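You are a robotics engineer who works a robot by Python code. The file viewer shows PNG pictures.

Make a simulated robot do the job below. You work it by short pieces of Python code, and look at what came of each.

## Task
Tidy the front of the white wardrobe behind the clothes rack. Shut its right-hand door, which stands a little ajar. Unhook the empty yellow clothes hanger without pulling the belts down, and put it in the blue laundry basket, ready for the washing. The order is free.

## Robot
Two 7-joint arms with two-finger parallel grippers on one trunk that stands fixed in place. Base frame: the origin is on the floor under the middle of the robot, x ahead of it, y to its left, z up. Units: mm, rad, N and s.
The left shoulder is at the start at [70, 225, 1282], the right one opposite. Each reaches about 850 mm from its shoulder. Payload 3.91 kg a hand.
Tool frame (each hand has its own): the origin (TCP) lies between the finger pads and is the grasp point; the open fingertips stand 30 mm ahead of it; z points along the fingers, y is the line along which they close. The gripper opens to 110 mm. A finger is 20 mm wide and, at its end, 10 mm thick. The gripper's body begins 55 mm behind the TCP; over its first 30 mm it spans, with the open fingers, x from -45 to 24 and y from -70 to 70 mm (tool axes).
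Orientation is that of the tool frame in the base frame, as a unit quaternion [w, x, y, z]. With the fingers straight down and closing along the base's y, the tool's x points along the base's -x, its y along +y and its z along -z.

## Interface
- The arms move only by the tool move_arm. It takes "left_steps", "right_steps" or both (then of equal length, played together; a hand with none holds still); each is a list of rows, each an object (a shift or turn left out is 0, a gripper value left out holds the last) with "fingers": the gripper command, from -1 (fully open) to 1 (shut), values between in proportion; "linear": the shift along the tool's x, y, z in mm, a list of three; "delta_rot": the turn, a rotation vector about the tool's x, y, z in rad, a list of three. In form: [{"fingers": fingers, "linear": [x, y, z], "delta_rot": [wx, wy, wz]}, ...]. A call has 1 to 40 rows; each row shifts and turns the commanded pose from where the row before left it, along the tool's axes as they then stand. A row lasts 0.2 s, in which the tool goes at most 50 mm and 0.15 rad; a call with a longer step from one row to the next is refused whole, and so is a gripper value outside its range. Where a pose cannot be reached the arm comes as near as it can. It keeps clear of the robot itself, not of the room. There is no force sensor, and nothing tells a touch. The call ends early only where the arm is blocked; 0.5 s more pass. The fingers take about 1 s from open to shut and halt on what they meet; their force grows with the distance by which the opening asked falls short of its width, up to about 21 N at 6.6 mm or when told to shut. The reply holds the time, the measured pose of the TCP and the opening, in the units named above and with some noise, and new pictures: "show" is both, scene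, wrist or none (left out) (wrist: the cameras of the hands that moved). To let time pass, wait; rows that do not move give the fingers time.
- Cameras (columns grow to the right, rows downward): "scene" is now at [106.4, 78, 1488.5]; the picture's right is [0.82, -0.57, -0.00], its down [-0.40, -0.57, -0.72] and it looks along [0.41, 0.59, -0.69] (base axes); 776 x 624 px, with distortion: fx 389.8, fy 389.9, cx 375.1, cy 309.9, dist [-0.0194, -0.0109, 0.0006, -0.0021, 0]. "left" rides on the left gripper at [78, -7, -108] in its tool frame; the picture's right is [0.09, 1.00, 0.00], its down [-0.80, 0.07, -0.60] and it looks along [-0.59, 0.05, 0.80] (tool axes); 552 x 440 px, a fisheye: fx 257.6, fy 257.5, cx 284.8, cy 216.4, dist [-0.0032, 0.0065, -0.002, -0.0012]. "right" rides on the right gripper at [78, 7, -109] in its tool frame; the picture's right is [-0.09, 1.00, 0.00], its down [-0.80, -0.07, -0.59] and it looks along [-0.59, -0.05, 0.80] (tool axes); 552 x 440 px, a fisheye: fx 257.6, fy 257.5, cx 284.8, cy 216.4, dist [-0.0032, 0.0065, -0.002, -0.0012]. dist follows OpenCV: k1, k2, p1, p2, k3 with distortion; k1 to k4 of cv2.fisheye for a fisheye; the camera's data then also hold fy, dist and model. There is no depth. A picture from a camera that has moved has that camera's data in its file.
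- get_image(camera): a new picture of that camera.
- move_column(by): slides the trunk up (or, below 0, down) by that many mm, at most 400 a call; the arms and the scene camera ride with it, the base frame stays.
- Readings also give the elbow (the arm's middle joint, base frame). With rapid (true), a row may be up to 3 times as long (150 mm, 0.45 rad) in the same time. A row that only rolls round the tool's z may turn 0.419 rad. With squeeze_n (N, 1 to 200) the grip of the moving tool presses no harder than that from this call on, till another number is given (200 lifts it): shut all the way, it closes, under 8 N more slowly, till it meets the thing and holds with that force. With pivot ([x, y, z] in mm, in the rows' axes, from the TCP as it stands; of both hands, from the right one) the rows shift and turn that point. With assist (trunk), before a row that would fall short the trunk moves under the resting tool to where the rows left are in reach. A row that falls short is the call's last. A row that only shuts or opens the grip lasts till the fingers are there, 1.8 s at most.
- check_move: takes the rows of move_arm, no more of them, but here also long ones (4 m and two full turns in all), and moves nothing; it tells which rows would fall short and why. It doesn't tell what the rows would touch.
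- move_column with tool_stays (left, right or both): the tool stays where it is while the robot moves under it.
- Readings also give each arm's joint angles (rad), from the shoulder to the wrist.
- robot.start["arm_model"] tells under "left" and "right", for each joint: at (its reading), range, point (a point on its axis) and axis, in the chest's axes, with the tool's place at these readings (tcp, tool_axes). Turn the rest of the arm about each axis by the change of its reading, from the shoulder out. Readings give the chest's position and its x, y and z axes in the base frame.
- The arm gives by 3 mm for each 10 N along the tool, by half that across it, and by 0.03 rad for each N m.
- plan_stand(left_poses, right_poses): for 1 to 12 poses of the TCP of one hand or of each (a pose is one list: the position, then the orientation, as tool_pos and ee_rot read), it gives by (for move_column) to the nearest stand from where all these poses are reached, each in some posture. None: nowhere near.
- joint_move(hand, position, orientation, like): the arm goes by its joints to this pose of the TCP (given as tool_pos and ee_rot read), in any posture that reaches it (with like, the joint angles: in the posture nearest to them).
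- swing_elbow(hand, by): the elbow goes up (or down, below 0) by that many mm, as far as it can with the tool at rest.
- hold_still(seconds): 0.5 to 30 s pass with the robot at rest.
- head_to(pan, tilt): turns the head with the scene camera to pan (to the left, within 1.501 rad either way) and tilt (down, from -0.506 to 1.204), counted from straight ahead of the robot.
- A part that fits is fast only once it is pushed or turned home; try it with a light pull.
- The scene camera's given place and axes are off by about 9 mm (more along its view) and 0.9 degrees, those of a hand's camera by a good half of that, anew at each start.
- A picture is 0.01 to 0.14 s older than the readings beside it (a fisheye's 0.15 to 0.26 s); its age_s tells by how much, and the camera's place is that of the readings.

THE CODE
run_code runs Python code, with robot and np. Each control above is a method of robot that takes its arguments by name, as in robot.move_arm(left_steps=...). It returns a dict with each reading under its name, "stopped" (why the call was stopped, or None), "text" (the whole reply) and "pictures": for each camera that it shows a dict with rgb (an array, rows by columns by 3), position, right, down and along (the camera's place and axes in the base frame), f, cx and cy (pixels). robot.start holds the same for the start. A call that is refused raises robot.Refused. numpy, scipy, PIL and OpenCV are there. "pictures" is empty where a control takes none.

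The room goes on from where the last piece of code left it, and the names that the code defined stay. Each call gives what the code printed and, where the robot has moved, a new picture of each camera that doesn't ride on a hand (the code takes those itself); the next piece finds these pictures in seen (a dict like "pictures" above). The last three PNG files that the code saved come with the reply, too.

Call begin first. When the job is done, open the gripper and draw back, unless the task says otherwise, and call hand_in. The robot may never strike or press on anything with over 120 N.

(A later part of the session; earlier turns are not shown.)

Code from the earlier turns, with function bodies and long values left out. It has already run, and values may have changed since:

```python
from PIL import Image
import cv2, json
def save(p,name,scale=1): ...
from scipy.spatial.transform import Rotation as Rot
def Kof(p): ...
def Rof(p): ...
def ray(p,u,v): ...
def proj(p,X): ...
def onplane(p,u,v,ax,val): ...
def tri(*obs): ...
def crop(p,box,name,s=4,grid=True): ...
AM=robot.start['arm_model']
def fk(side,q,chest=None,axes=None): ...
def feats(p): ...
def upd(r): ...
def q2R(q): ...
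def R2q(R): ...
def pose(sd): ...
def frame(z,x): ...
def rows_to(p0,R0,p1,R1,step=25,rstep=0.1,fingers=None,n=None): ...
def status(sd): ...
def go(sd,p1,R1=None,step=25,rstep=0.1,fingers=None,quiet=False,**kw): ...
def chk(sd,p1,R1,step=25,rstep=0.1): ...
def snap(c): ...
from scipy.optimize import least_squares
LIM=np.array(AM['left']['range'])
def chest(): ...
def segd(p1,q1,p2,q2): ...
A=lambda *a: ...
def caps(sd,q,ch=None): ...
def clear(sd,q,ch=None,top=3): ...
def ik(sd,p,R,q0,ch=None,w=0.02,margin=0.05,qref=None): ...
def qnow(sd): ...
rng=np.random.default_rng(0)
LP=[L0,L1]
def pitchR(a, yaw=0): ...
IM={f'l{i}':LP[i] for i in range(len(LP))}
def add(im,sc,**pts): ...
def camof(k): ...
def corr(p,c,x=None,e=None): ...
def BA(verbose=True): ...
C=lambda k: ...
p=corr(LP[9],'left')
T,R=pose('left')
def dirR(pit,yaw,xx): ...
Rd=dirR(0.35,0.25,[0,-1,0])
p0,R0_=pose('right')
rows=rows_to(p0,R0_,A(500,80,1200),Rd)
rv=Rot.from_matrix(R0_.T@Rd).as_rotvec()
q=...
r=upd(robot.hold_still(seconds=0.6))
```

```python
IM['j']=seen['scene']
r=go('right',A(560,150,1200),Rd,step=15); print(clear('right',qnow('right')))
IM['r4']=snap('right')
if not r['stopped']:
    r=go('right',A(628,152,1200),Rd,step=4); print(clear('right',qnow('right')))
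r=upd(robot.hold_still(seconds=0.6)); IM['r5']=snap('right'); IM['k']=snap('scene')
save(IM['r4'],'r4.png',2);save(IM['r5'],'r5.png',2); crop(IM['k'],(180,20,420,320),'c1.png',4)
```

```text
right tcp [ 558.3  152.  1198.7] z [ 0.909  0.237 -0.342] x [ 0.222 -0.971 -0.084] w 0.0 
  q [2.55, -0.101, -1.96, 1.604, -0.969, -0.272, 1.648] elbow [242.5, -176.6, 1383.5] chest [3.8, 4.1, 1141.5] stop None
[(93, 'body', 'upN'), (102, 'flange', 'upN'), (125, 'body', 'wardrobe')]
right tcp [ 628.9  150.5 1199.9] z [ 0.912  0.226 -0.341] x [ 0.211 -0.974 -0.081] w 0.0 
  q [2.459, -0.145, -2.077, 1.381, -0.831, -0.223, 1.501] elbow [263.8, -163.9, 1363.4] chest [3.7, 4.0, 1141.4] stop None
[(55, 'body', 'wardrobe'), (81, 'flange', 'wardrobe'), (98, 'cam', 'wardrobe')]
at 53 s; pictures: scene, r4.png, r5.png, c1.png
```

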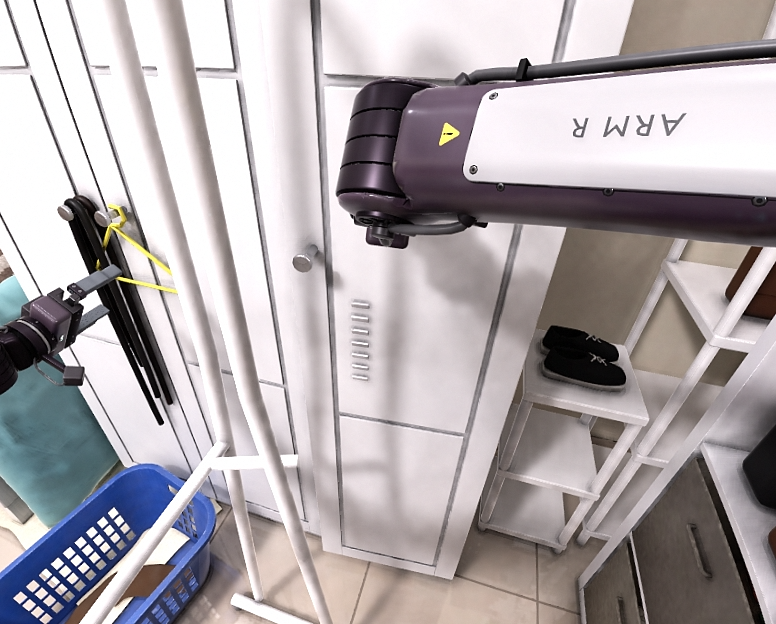

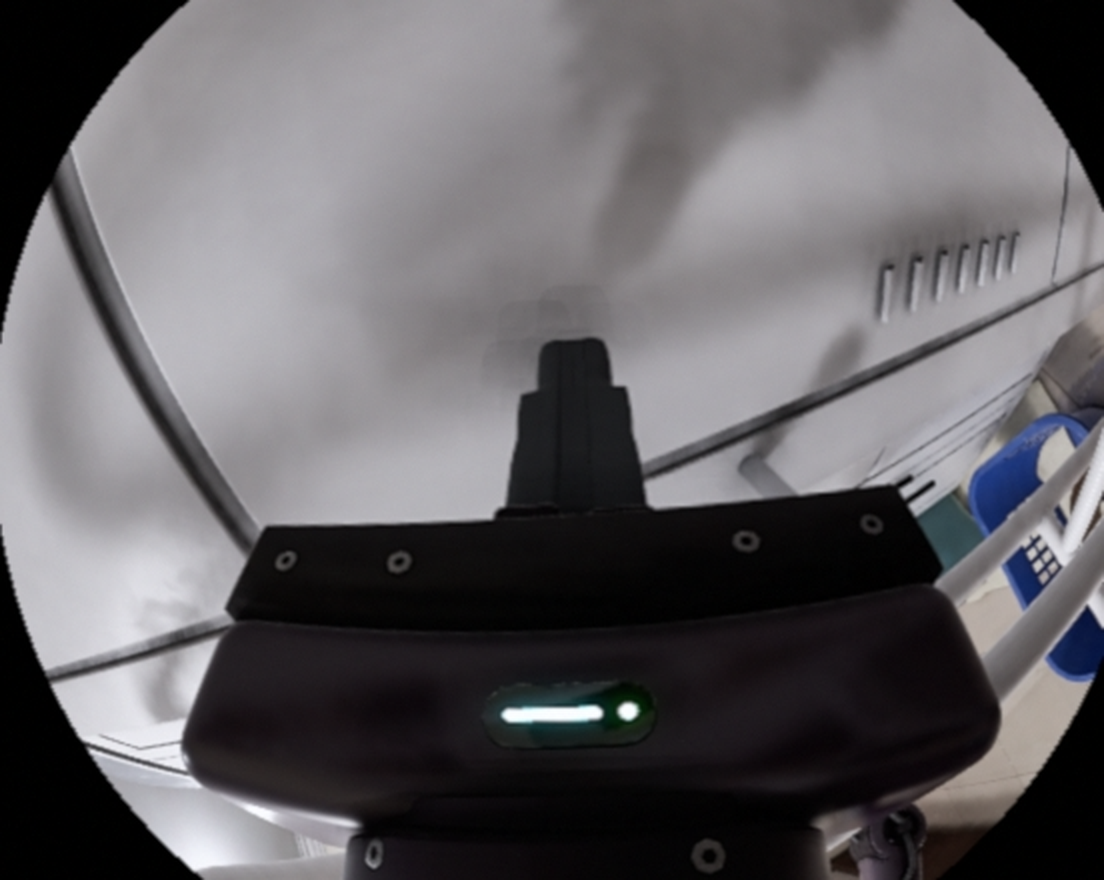

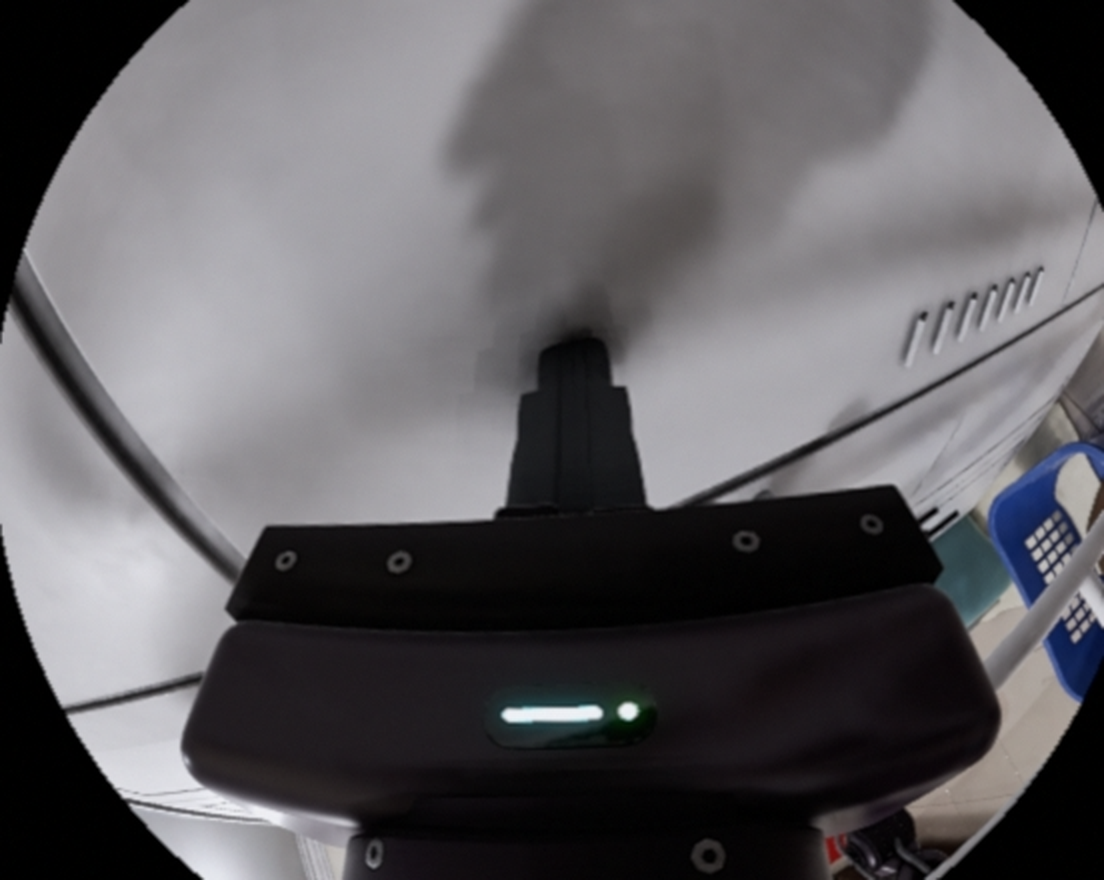

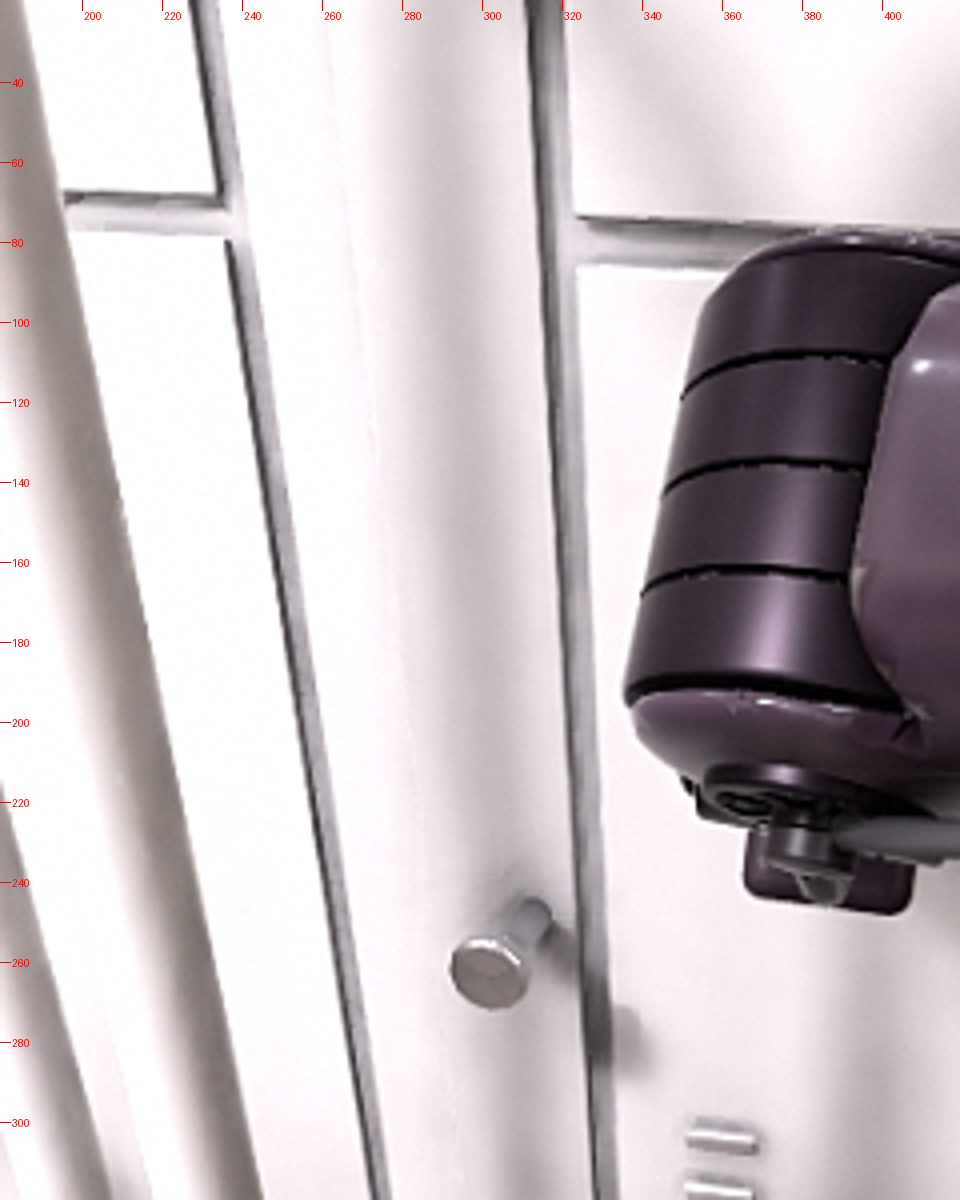

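```python
def track(p,tpl,guess,rad=12):
    g=cv2.cvtColor(p['rgb'],cv2.COLOR_RGB2GRAY).astype(np.float32); h=tpl.shape[0]//2
    u,v=int(round(guess[0])),int(round(guess[1])); w=g[v-h-rad:v+h+rad+1,u-h-rad:u+h+rad+1]
    m=cv2.matchTemplate(w,tpl,cv2.TM_CCOEFF_NORMED); _,mx,_,(i,j)=cv2.minMaxLoc(m)
    di=0.5*(m[j,i-1]-m[j,i+1])/(m[j,i-1]-2*m[j,i]+m[j,i+1]); dj=0.5*(m[j-1,i]-m[j+1,i])/(m[j-1,i]-2*m[j,i]+m[j+1,i])
    return np.array([u-rad+i+di,v-rad+j+dj]),mx
g=cv2.cvtColor(IM['k']['rgb'],cv2.COLOR_RGB2GRAY).astype(np.float32); tpl=g[263-11:263+12,302-11:302+12].copy()
def knob(p,guess):
    uv,mx=track(p,tpl,guess); return uv,onplane(corr(p,'scene'),uv[0]-0.3,uv[1],2,1100.6),mx
uv,X,mx=knob(IM['k'],(302,263)); print(uv,X,mx,'open was',onplane(corr(IM['i'],'scene'),295.5,285,2,1100.6))
prev=X[0]
for k in range(5):
    T,R=pose('right')
    r=upd(robot.move_arm(right_steps=[{'linear':[float(v) for v in R.T@A(2,0,0)]}]*2))
    p=snap('scene'); uv,X,mx=knob(p,uv); print(pose('right')[0],uv,X,round(mx,2),r['stopped'])
    if r['stopped'] or X[0]-prev<2 or X[0]>625: break
    prev=X[0]
crop(p,(180,20,420,320),'c1.png',4)
```

```text
[301.971 263.005] [ 592.249  272.503 1100.6  ] 1.0 open was [ 535.926  253.132 1100.6  ]
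[ 633.2  151.7 1200.8] [302.996 260.998] [ 598.441  273.928 1100.6  ] 0.98 None
[ 637.4  152.1 1201.5] [304.11  258.901] [ 605.081  275.297 1100.6  ] 0.96 None
[ 641.2  152.4 1201.5] [305.1   257.204] [ 610.293  276.126 1100.6  ] 0.93 None
[ 645.4  150.7 1201.9] [309.808 252.129] [ 628.184  276.713 1100.6  ] 0.69 None
at 56 s; pictures: scene, c1.png
```

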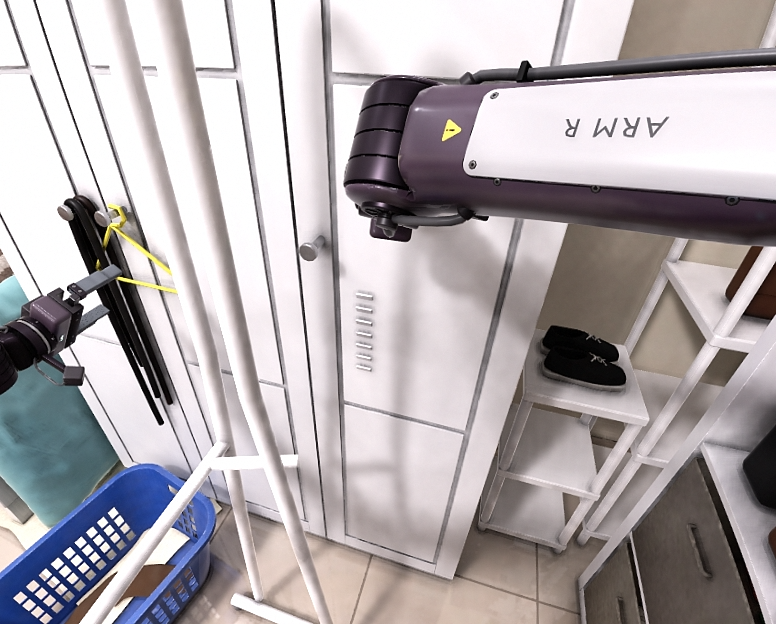

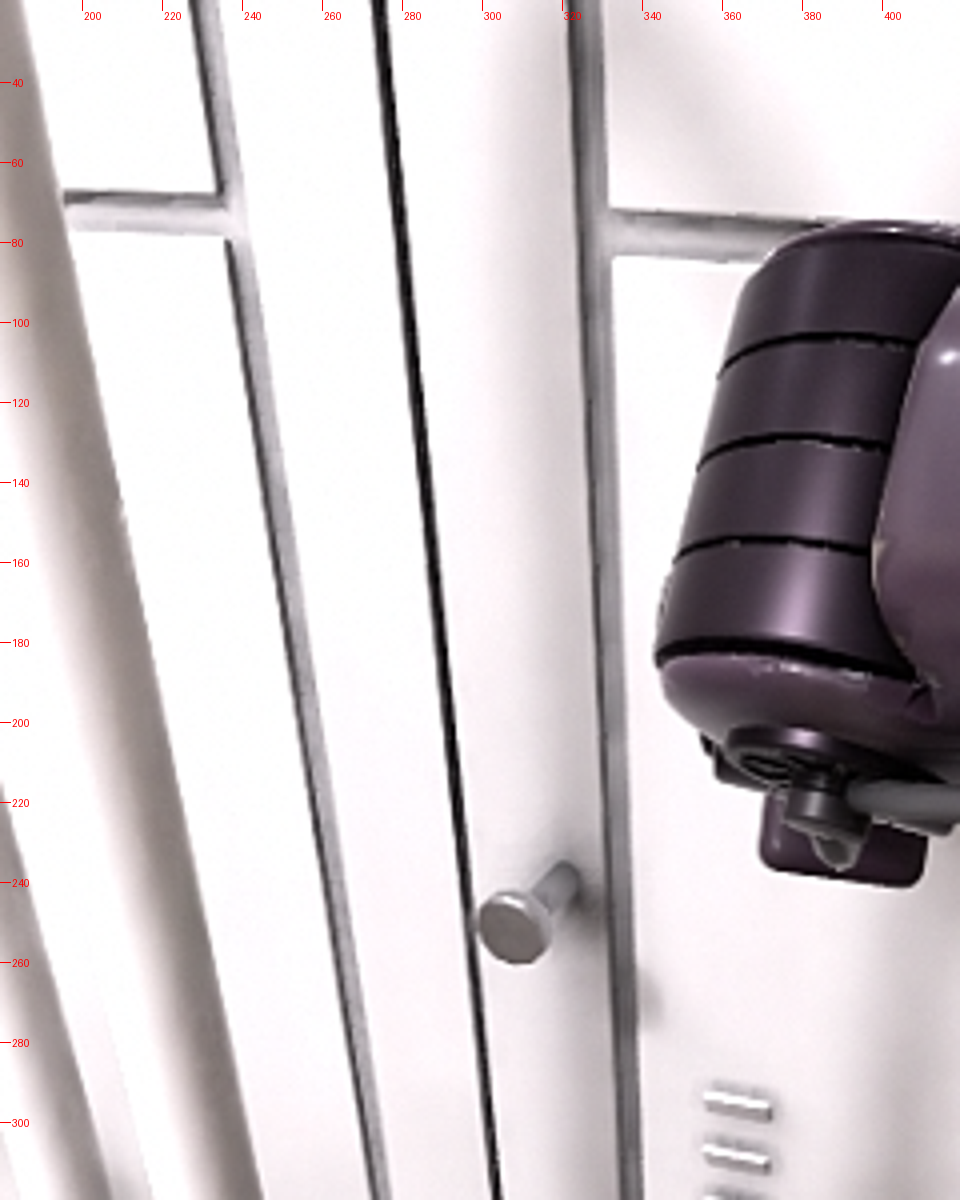

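```python
g=cv2.cvtColor(p['rgb'],cv2.COLOR_RGB2GRAY).astype(np.float32); tpl=g[252-11:252+12,308-11:308+12].copy()
uv,X,mx=knob(p,(308,252)); print(uv,X,mx)
for k in range(2):
    T,R=pose('right')
    r=upd(robot.move_arm(right_steps=[{'linear':[float(v) for v in R.T@A(2,0,0)]}]*2))
    p=snap('scene'); uv,X,mx=knob(p,uv); print(pose('right')[0],uv,X,round(mx,2),r['stopped'])
IM['r6']=snap('right'); save(IM['r6'],'r6.png',1.5)
r=go('right',A(520,100,1200),Rd,step=20)
r=upd(robot.hold_still(seconds=1.0)); p=snap('scene'); print(knob(p,uv)); IM['m']=p
IM['r7']=snap('right'); save(IM['r7'],'r7.png',1.5)
```

```text
[308.051 252.008] [ 627.665  279.407 1100.6  ] 0.9999994039535522
[ 647.2  151.8 1202.5] [308.043 252.021] [ 627.669  279.513 1100.6  ] 0.98 None
[ 651.6  150.5 1202.2] [308.037 252.028] [ 627.612  279.413 1100.6  ] 0.98 None
right tcp [ 520.3  102.7 1198.8] z [ 0.911  0.227 -0.345] x [ 0.211 -0.974 -0.083] w 0.0 
  q [2.628, 0.051, -1.929, 1.857, -1.026, -0.297, 1.737] elbow [221.6, -222.0, 1400.1] chest [3.3, 3.2, 1140.5] stop None
(array([308.145, 252.675], dtype=float32), array([ 627.518,  279.292, 1100.6  ]), 0.954468309879303)
at 61 s; pictures: scene, r6.png, r7.png
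```

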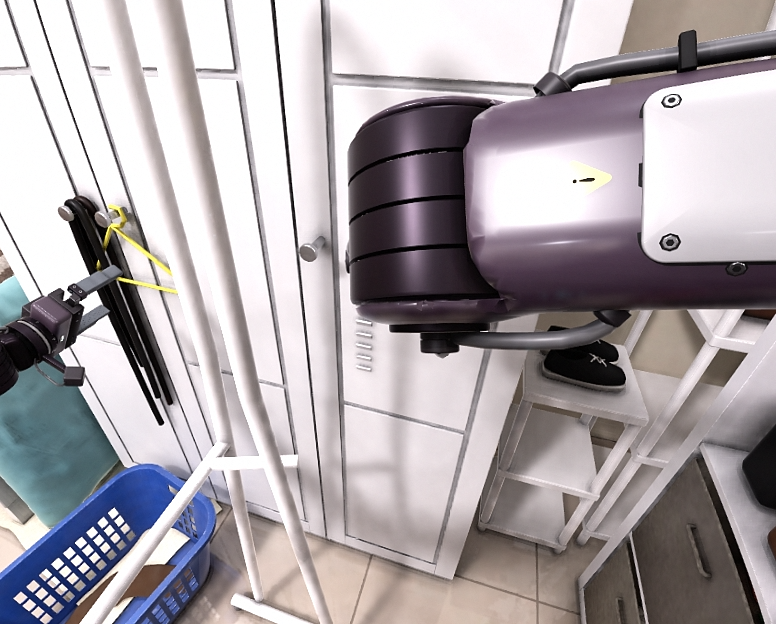

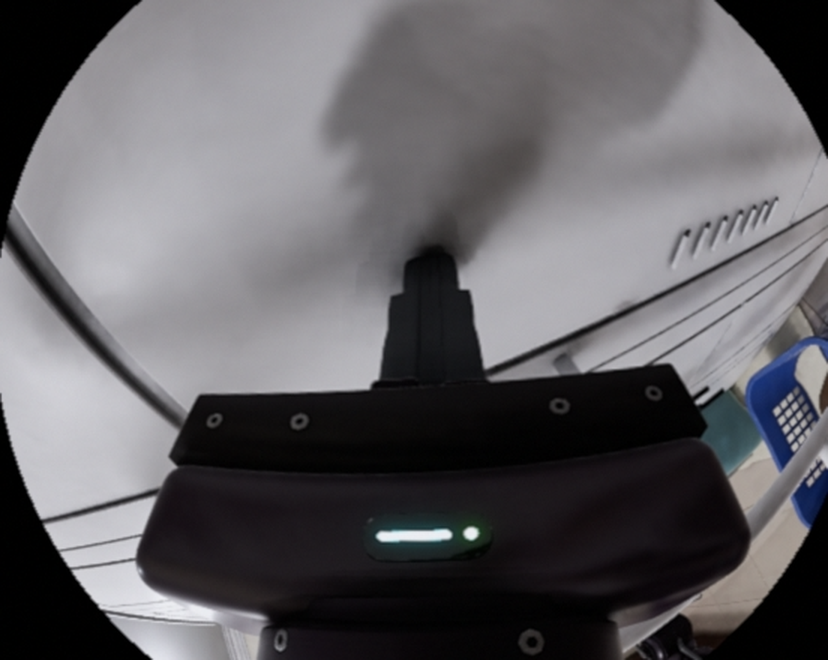

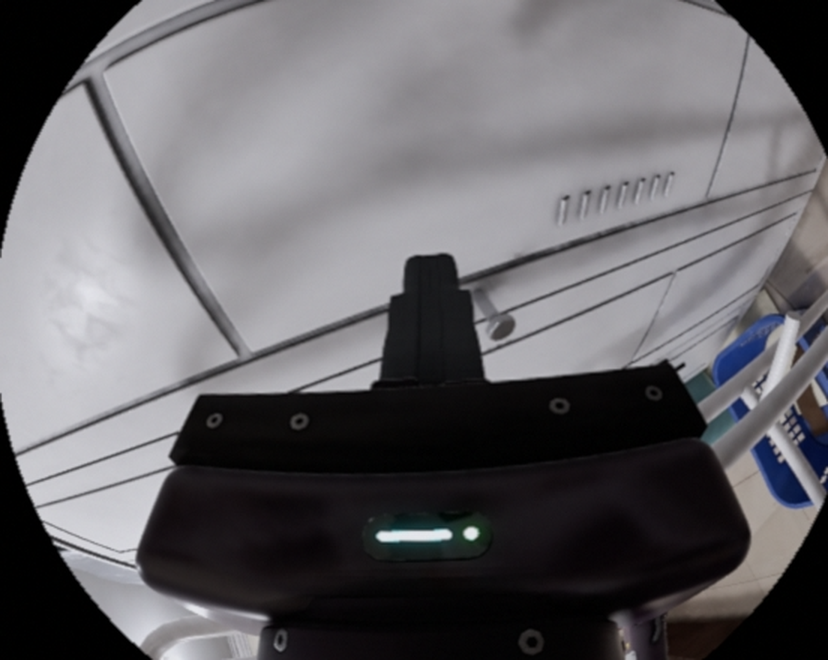

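```python
from PIL import ImageDraw
def ortho(p,z,x0=-100,x1=750,y0=100,y1=1250,res=2.5):
    xs=np.arange(x1,x0,-res);ys=np.arange(y1,y0,-res)
    Xg,Yg=np.meshgrid(xs,ys,indexing='ij'); P=np.c_[Xg.ravel(),Yg.ravel(),np.full(Xg.size,z)]
    uv=proj(p,P).astype(np.float32).reshape(*Xg.shape,2)
    im=Image.fromarray(cv2.remap(p['rgb'],uv[...,0],uv[...,1],cv2.INTER_CUBIC)); d=ImageDraw.Draw(im)
    for x in range(0,x1,100):
        for y in range(200,y1,100):
            u,v=(y1-y)/res,(x1-x)/res; d.line([u-3,v,u+3,v],fill='red');d.line([u,v-3,u,v+3],fill='red')
        d.text((0,(x1-x)/res-5),str(x),fill='red')
    for y in range(200,y1,100): d.text(((y1-y)/res-10,0),str(y),fill='red')
    return im
def tile(ims,n):
    w,h=ims[0].size; o=Image.new('RGB',(w*n,h*((len(ims)+n-1)//n)))
    for i,m in enumerate(ims): o.paste(m,((i%n)*w,(i//n)*h))
    return o
tile([ortho(C(k),z) for z in (220,260,300) for k in ('l1','l0','g')],3).save('c1.png')
tile([ortho(C(k),z) for z in (30,798) for k in ('l1','l0','g')],3).save('c2.png')
```

```text
at 61 s; pictures: c1.png, c2.png
```

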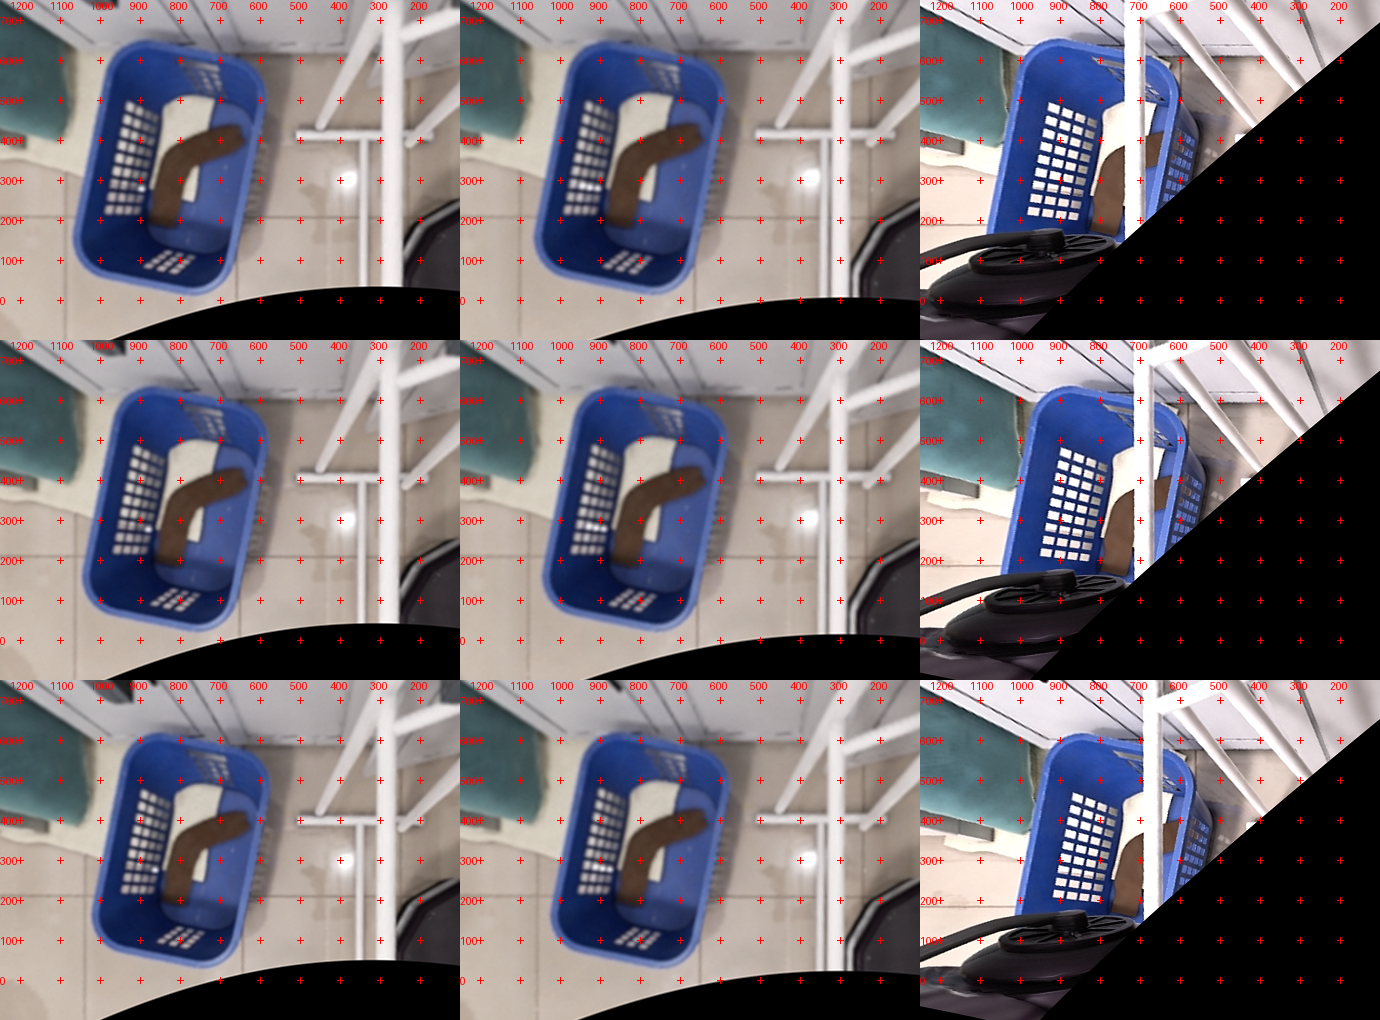

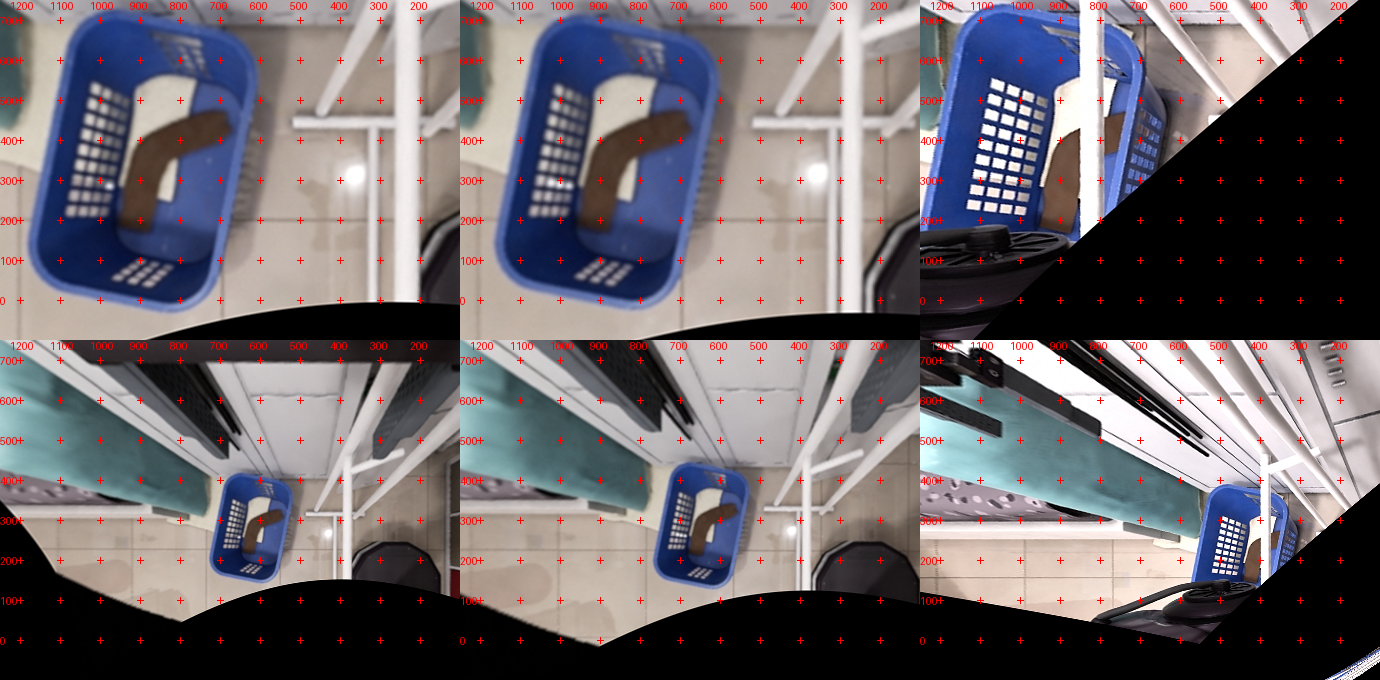

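```python
def jgo(sd,q,quiet=False):
    c,ax=chest(); P0_,_,Rn=fk(sd,qnow(sd),c,ax); P,_,R=fk(sd,q,c,ax)
    T,Rm=pose(sd); off=np.clip(T-P0_[7],-7,7)
    r=upd(robot.joint_move(hand=sd,position=[float(v) for v in P[7]+off],orientation=R2q(R),like=[float(v) for v in q]))
    if not quiet or r['stopped']: status(sd)
    print('  t',r['clock'],'dq',qnow(sd)-q)
    return r
Rp=dirR(0.9,0.7,[0,-1,0])
q=qnow('right'); qp,e1,e2=ik('right',A(440,-170,1150),Rp,q,margin=0.15,qref=A(2.3,0.25,-1.8,2.0,-0.8,0.3,1.5),w=0.1); print(qp,e1,e2)
for t in np.linspace(0,1,6):
    qq=q+(qp-q)*t; Cc,P,R=caps('right',qq); print(P[3],P[4],P[7],clear('right',qq,top=1), 'low trunk',clear('right',qq,ch=505,top=1))
```

```text
[ 2.543  1.167 -1.837  2.196 -1.2    0.411  1.124] 0.005356209886244835 8.283774489689773e-06
[ 223.376 -220.536 1399.282] [ 285.099   43.515 1309.156] [ 517.096   99.747 1199.706] [(142, 'body', 'upN')] low trunk [(122, 'body', 'upNl')]
[ 224.057 -287.046 1391.128] [ 299.387  -16.482 1338.441] [ 521.527   32.759 1203.904] [(147, 'body', 'wardrobe')] low trunk [(97, 'elbow', 'cabinet')]
[ 216.935 -350.457 1370.615] [ 307.505  -79.833 1355.957] [ 514.748  -29.835 1198.585] [(140, 'body', 'wardrobe')] low trunk [(35, 'elbow', 'cabinet')]
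[ 201.943 -407.631 1339.019] [ 308.913 -143.65  1361.968] [ 497.867  -85.515 1186.167] [(138, 'elbow', 'cabinet')] low trunk [(-21, 'elbow', 'cabinet')]
[ 179.453 -455.738 1298.156] [ 303.408 -205.144 1357.262] [ 472.373 -132.557 1169.165] [(92, 'elbow', 'cabinet')] low trunk [(-58, 'elbow', 'cabinet')]
[ 150.278 -492.393 1250.278] [ 291.15  -261.749 1343.089] [ 440.003 -169.995 1150.001] [(44, 'elbow', 'cabinet')] low trunk [(-58, 'elbow', 'cabinet')]
at 61 s; pictures: none, as the robot has not moved
```

```python
def fkv(side,Q):
    m=AM[side]; N=len(Q); R=np.tile(np.eye(3),(N,1,1)); t=np.zeros((N,3)); pts=[];axs=[]
    for i in range(7):
        p=np.array(m['point'][i]);a=np.array(m['axis'][i]);a=a/np.linalg.norm(a)
        pts.append(R@p+t);axs.append(R@a)
        K=np.array([[0,-a[2],a[1]],[a[2],0,-a[0]],[-a[1],a[0],0]]); th=(Q[:,i]-m['at'][i])[:,None,None]
        Ri=np.eye(3)+np.sin(th)*K+(1-np.cos(th))*(K@K)
        t=np.einsum('nij,nj->ni',R,p-Ri@p)+t; R=R@Ri
    pts.append(R@np.array(m['tcp'])+t)
    return np.stack(pts,1),np.stack(axs,1),R@np.array(m['tool_axes']).T
best=[]
for p in (A(480,-40,1330),A(480,-80,1400),A(450,-100,1480),A(500,-100,1330)):
    for pit,yaw in ((0.0,0.6),(0.5,0.6),(0.5,0.0),(0.9,0.0),(0.0,0.0),(0.9,0.8)):
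        R=dirR(pit,yaw,[0.3,-1,0]); qp,e1,e2=ik('right',p,R,qnow('right'),margin=0.12,qref=A(2.8,0.1,-2.2,1.7,-0.8,0.0,1.5),w=0.1)
        Cc,P,_=caps('right',qp)
        if e1<2 and P[3][1]>-300: print(p,pit,yaw,qp,P[3],P[4],clear('right',qp,ch=505,top=1))
```

```text
at 61 s; pictures: none, as the robot has not moved
```

```python
Q=rng.uniform(LIM[:,0]+0.15,LIM[:,1]-0.15,(400000,7)); Q[:,0]=rng.uniform(2.0,2.85,len(Q));Q[:,1]=rng.uniform(-0.1,0.25,len(Q));Q[:,2]=rng.uniform(-2.45,-1.5,len(Q));Q[:,6]=1.6
P,_,R=fkv('right',Q)
ok=(P[:,3:,0].max(1)<510)&(P[:,3:,1].min(1)>-300)&(P[:,4:,1].max(1)<30)&(P[:,4:,2].min(1)>130)&(P[:,4:,0].min(1)>290)
print(ok.sum()); d=np.linalg.norm(Q-qnow('right'),axis=1); idx=np.where(ok)[0]; idx=idx[np.argsort(d[idx])][:10]
for i in idx: print(Q[i].round(2),P[i,3].round(),P[i,4].round(),P[i,7].round(),R[i][:,2].round(2))
```

```text
21120
[ 2.84  0.15 -1.93  1.27 -0.76 -0.85  1.6 ] [ 163. -254.  284.] [293. -23. 390.] [504.  -9. 516.] [ 0.74 -0.07  0.67]
[ 2.81  0.24 -2.06  1.77 -1.26 -1.22  1.6 ] [ 170. -282.  277.] [304. -30. 257.] [502. -65. 363.] [ 0.69 -0.12  0.72]
[ 2.83  0.16 -2.13  1.86 -0.85 -1.24  1.6 ] [ 169. -260.  281.] [304. -17. 214.] [504.  19. 312.] [0.71 0.13 0.7 ]
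[ 2.8   0.17 -1.83  1.04 -0.9  -0.85  1.6 ] [ 170. -259.  280.] [293. -62. 447.] [505. -99. 565.] [ 0.74 -0.3   0.6 ]
[ 2.82  0.25 -1.97  1.45 -0.93 -1.18  1.6 ] [ 167. -284.  278.] [306. -48. 356.] [491. -80. 488.] [ 0.59 -0.25  0.76]
[ 2.81  0.09 -1.94  1.44 -1.3   0.58  1.6 ] [ 170. -238.  282.] [291.  17. 327.] [486.  15. 160.] [ 0.65  0.03 -0.76]
[ 2.81  0.17 -2.04  1.49 -0.75 -1.18  1.6 ] [ 172. -260.  280.] [320. -18. 318.] [505. -11. 453.] [ 0.61 -0.09  0.79]
[ 2.8   0.08 -1.91  1.14 -0.96 -1.01  1.6 ] [ 172. -232.  281.] [302.  -7. 400.] [499. -46. 528.] [ 0.65 -0.29  0.7 ]
[ 2.84  0.05 -2.09  1.78 -1.29 -1.25  1.6 ] [ 164. -226.  284.] [291.  21. 219.] [482.  12. 337.] [0.65 0.04 0.76]
[ 2.81  0.21 -2.02  1.57 -0.75 -1.22  1.6 ] [ 170. -272.  279.] [312. -25. 308.] [495. -13. 441.] [ 0.61 -0.08  0.79]
at 61 s; pictures: none, as the robot has not moved
```

```python
q=qnow('right'); qp=A(2.78,0.17,-1.96,1.45,-1.25,0.65,1.6)
for t in np.linspace(0,1,6):
    qq=q+(qp-q)*t; Cc,P,R=caps('right',qq); print(P[3],P[4],P[7],clear('right',qq,top=1), 'low trunk',clear('right',qq,ch=505,top=1))
r=jgo('right',qp); print(r['text'])
r=upd(robot.head_to(pan=0.95,tilt=0.5))
```

```text
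[ 223.376 -220.536 1399.282] [ 285.099   43.515 1309.156] [ 517.096   99.747 1199.706] [(142, 'body', 'upN')] low trunk [(122, 'body', 'upNl')]
[ 215.551 -227.728 1403.784] [ 296.341   38.88  1340.153] [ 526.978   76.128 1215.776] [(145, 'body', 'wardrobe')] low trunk [(139, 'body', 'upNl')]
[ 207.52  -234.918 1407.894] [ 305.304   31.206 1372.236] [ 529.186   53.589 1232.591] [(131, 'body', 'wardrobe')] low trunk [(131, 'body', 'wardrobe')]
[ 199.303 -242.103 1411.602] [ 311.76    20.509 1404.998] [ 524.144   33.592 1250.387] [(124, 'body', 'wardrobe')] low trunk [(124, 'body', 'wardrobe')]
[ 190.922 -249.279 1414.898] [ 315.525    6.837 1438.008] [ 512.573   17.175 1269.712] [(123, 'body', 'wardrobe')] low trunk [(123, 'body', 'wardrobe')]
[ 182.401 -256.441 1417.775] [ 316.464   -9.726 1470.824] [ 495.359    4.812 1291.362] [(127, 'body', 'wardrobe')] low trunk [(126, 'elbow', 'cabinet')]
right tcp [ 497.9    8.9 1290.8] z [ 0.567  0.105 -0.817] x [-0.184 -0.951 -0.25 ] w 0.0 
  q [2.747, 0.176, -1.909, 1.436, -1.306, 0.614, 1.574] elbow [191.0, -260.0, 1414.7] chest [2.9, 2.7, 1140.2] stop None
  t 62.9 dq [-0.033  0.006  0.051 -0.014 -0.056 -0.036 -0.026]
clock: 62.9
left_tool_pos: [530.1, 641.8, 998.7]
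left_ee_rot: [0.631, -0.314, 0.635, -0.315]
left_gripper_width: 110.1
left_joint angles: [1.52, 1.752, -2.019, 1.461, 0.513, 0.281, 2.553]
left_elbow: [31.9, 521.4, 1134.3]
right_tool_pos: [497.9, 8.9, 1290.8]
right_ee_rot: [0.27, -0.579, 0.757, -0.137]
right_gripper_width: 0.0
right_joint angles: [2.747, 0.176, -1.909, 1.436, -1.306, 0.614, 1.574]
right_elbow: [191.0, -260.0, 1414.7]
trunk travel left (down, up): [-637.0, 303.0]
chest position: [2.9, 2.7, 1140.2]
chest axes: [[1.0, 0.0, -0.0027], [0.0, 1.0, -0.0025], [0.0027, 0.0025, 1.0]]
head pan, tilt: [0.3, 0.602]
at 64 s; pictures: scene
```

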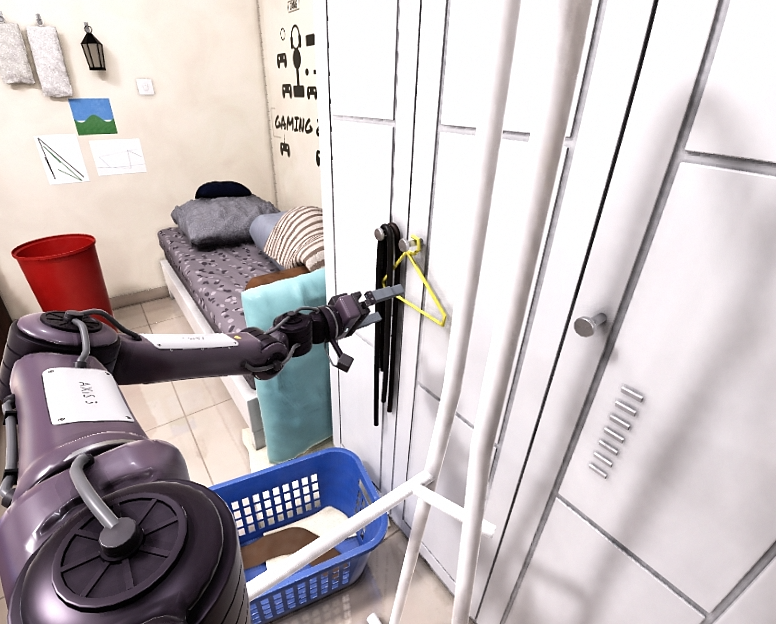

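```python
IM['n']=seen['scene']
def orthox(p,x,y0=50,y1=600,z0=0,z1=1750,res=2.5):
    zs=np.arange(z1,z0,-res);ys=np.arange(y1,y0,-res)
    Zg,Yg=np.meshgrid(zs,ys,indexing='ij'); P=np.c_[np.full(Zg.size,x),Yg.ravel(),Zg.ravel()]
    uv=proj(p,P).astype(np.float32).reshape(*Zg.shape,2)
    bad=((P-p['position'])@p['along']/np.linalg.norm(P-p['position'],axis=1)<(0.55 if p['model']!='fisheye' else 0.2)).reshape(Zg.shape); uv[bad]=-10
    im=Image.fromarray(cv2.remap(p['rgb'],uv[...,0],uv[...,1],cv2.INTER_CUBIC)); d=ImageDraw.Draw(im)
    for z in range(100,z1,100):
        for y in range(100,y1,100):
            u,v=(y1-y)/res,(z1-z)/res; d.line([u-3,v,u+3,v],fill='red');d.line([u,v-3,u,v+3],fill='red')
        d.text((0,(z1-z)/res-5),str(z),fill='red')
    for y in range(100,y1,100): d.text(((y1-y)/res-10,0),str(y),fill='red')
    return im
tile([orthox(C(k),450) for k in ('l0','l2','n','i','h','r0')],6).save('c1.png')
```

```text
at 64 s; pictures: c1.png
```

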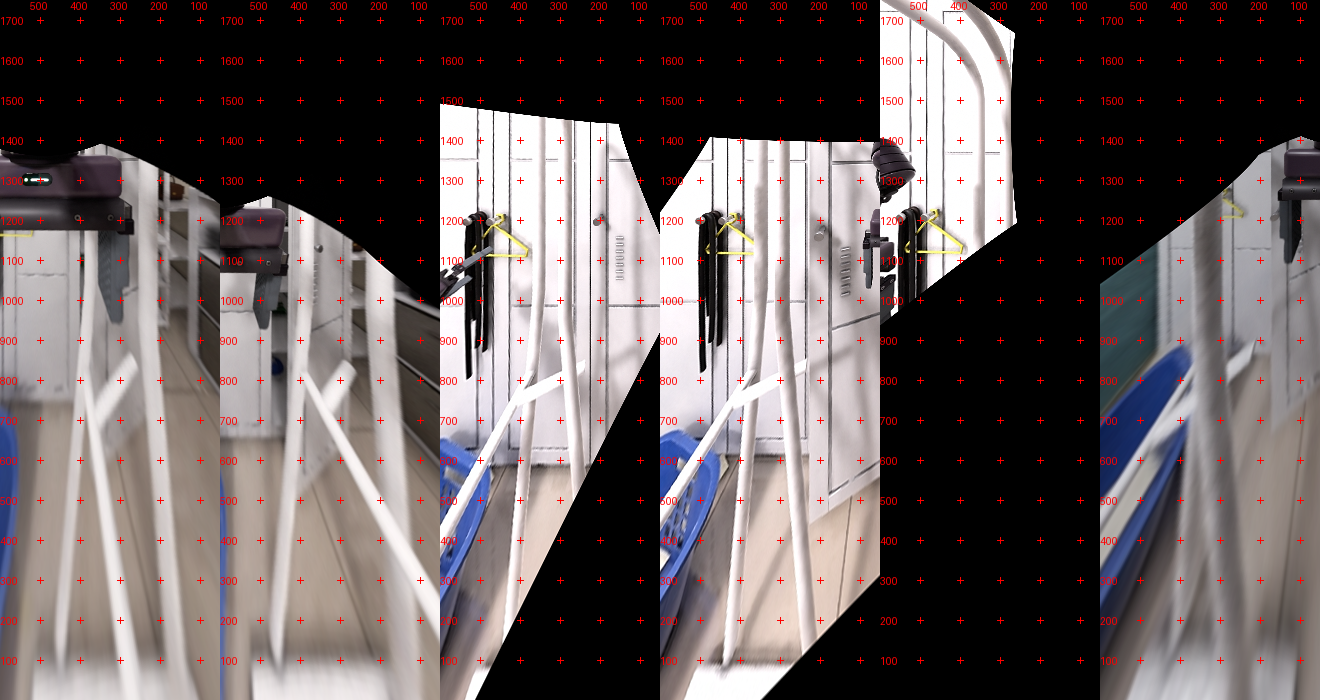

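```python
far={'l0':[(92,240),(90,320),(84,400),(72,520),(61,660)],'l2':[(305,240),(305,300),(298,400),(288,520),(277,640)],'n':[(540,140),(538,280),(531,380),(520,520),(509,630)],'i':[(763,160),(761,300),(748,440),(738,560),(730,650)]}
near={'l0':[(146,200),(148,320),(156,420),(168,540),(180,660)],'l2':[(380,260),(381,340),(390,440),(400,540)],'n':[(567,140),(564,300),(570,400),(578,480)],'i':[(784,160),(782,300),(792,440),(801,560),(810,640)]}
UP={}
for nm,D in (('far',far),('near',near)):
    rays=[(np.array(C(k)['position']),A(450,600-2.5*(u%220),1750-2.5*v)) for k,l in D.items() for u,v in l]
    def f(x):
        Pn=[A(x[0],x[1],30),A(x[2],x[3],970),A(x[2],x[3],1600)]
        return [min(segd(o,o+(e-o)*2,Pn[0]-(Pn[1]-Pn[0])*0.3,Pn[1]),segd(o,o+(e-o)*2,Pn[1],Pn[2])) for o,e in rays]
    so=least_squares(f,[450,440 if nm=='far' else 180,450,370 if nm=='far' else 270]); print(nm,so.x,np.round(so.fun)); UP[nm]=so.x
OBS={'midbar':(A(-700,384,798),A(460,384,798),13),'upN':(A(*UP['near'][2:],970),A(*UP['near'][2:],1620),15),'upF':(A(*UP['far'][2:],970),A(*UP['far'][2:],1620),15),
 'upNl':(A(*UP['near'][:2],30),A(*UP['near'][2:],970),15),'upFl':(A(*UP['far'][:2],30),A(*UP['far'][2:],970),15),'cross':(A(468,250,803),A(425,384,798),13),
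 'topN':(A(-700,270,1615),A(400,270,1615),16),'topF':(A(-700,370,1615),A(450,370,1615),16),'low':(A(-700,318,33),A(445,318,33),13),'foot':(A(448,120,33),A(446,520,33),13)}
def overlay(p,name,sc=1.5,extra=()):
    im=Image.fromarray(p['rgb']).resize((int(p['rgb'].shape[1]*sc),int(p['rgb'].shape[0]*sc)),Image.LANCZOS); d=ImageDraw.Draw(im)
    for a,b,r_ in list(OBS.values())+list(extra):
        P=a+(b-a)*np.linspace(0,1,60)[:,None]; c=(P-p['position'])@p['along']/np.linalg.norm(P-p['position'],axis=1); P=P[c>(0.55 if p['model']!='fisheye' else 0.2)]
        if len(P)>1: d.line([tuple(x) for x in (proj(p,P)+.5)*sc],fill=(255,0,0),width=1)
    im.save(name)
overlay(C('n'),'c1.png');overlay(C('l2'),'c2.png',2);overlay(C('h'),'c3.png',1.2)
```

```text
far [463.577 447.893 467.234 365.067] [3. 2. 4. 0. 3. 3. 3. 1. 1. 3. 1. 3. 4. 0. 2. 3. 0. 1. 1. 1.]
near [411.27  179.405 417.883 266.69 ] [3. 0. 0. 0. 0. 2. 2. 0. 0. 3. 3. 3. 1. 3. 0. 1. 1. 2.]
at 64 s; pictures: c1.png, c2.png, c3.png
```

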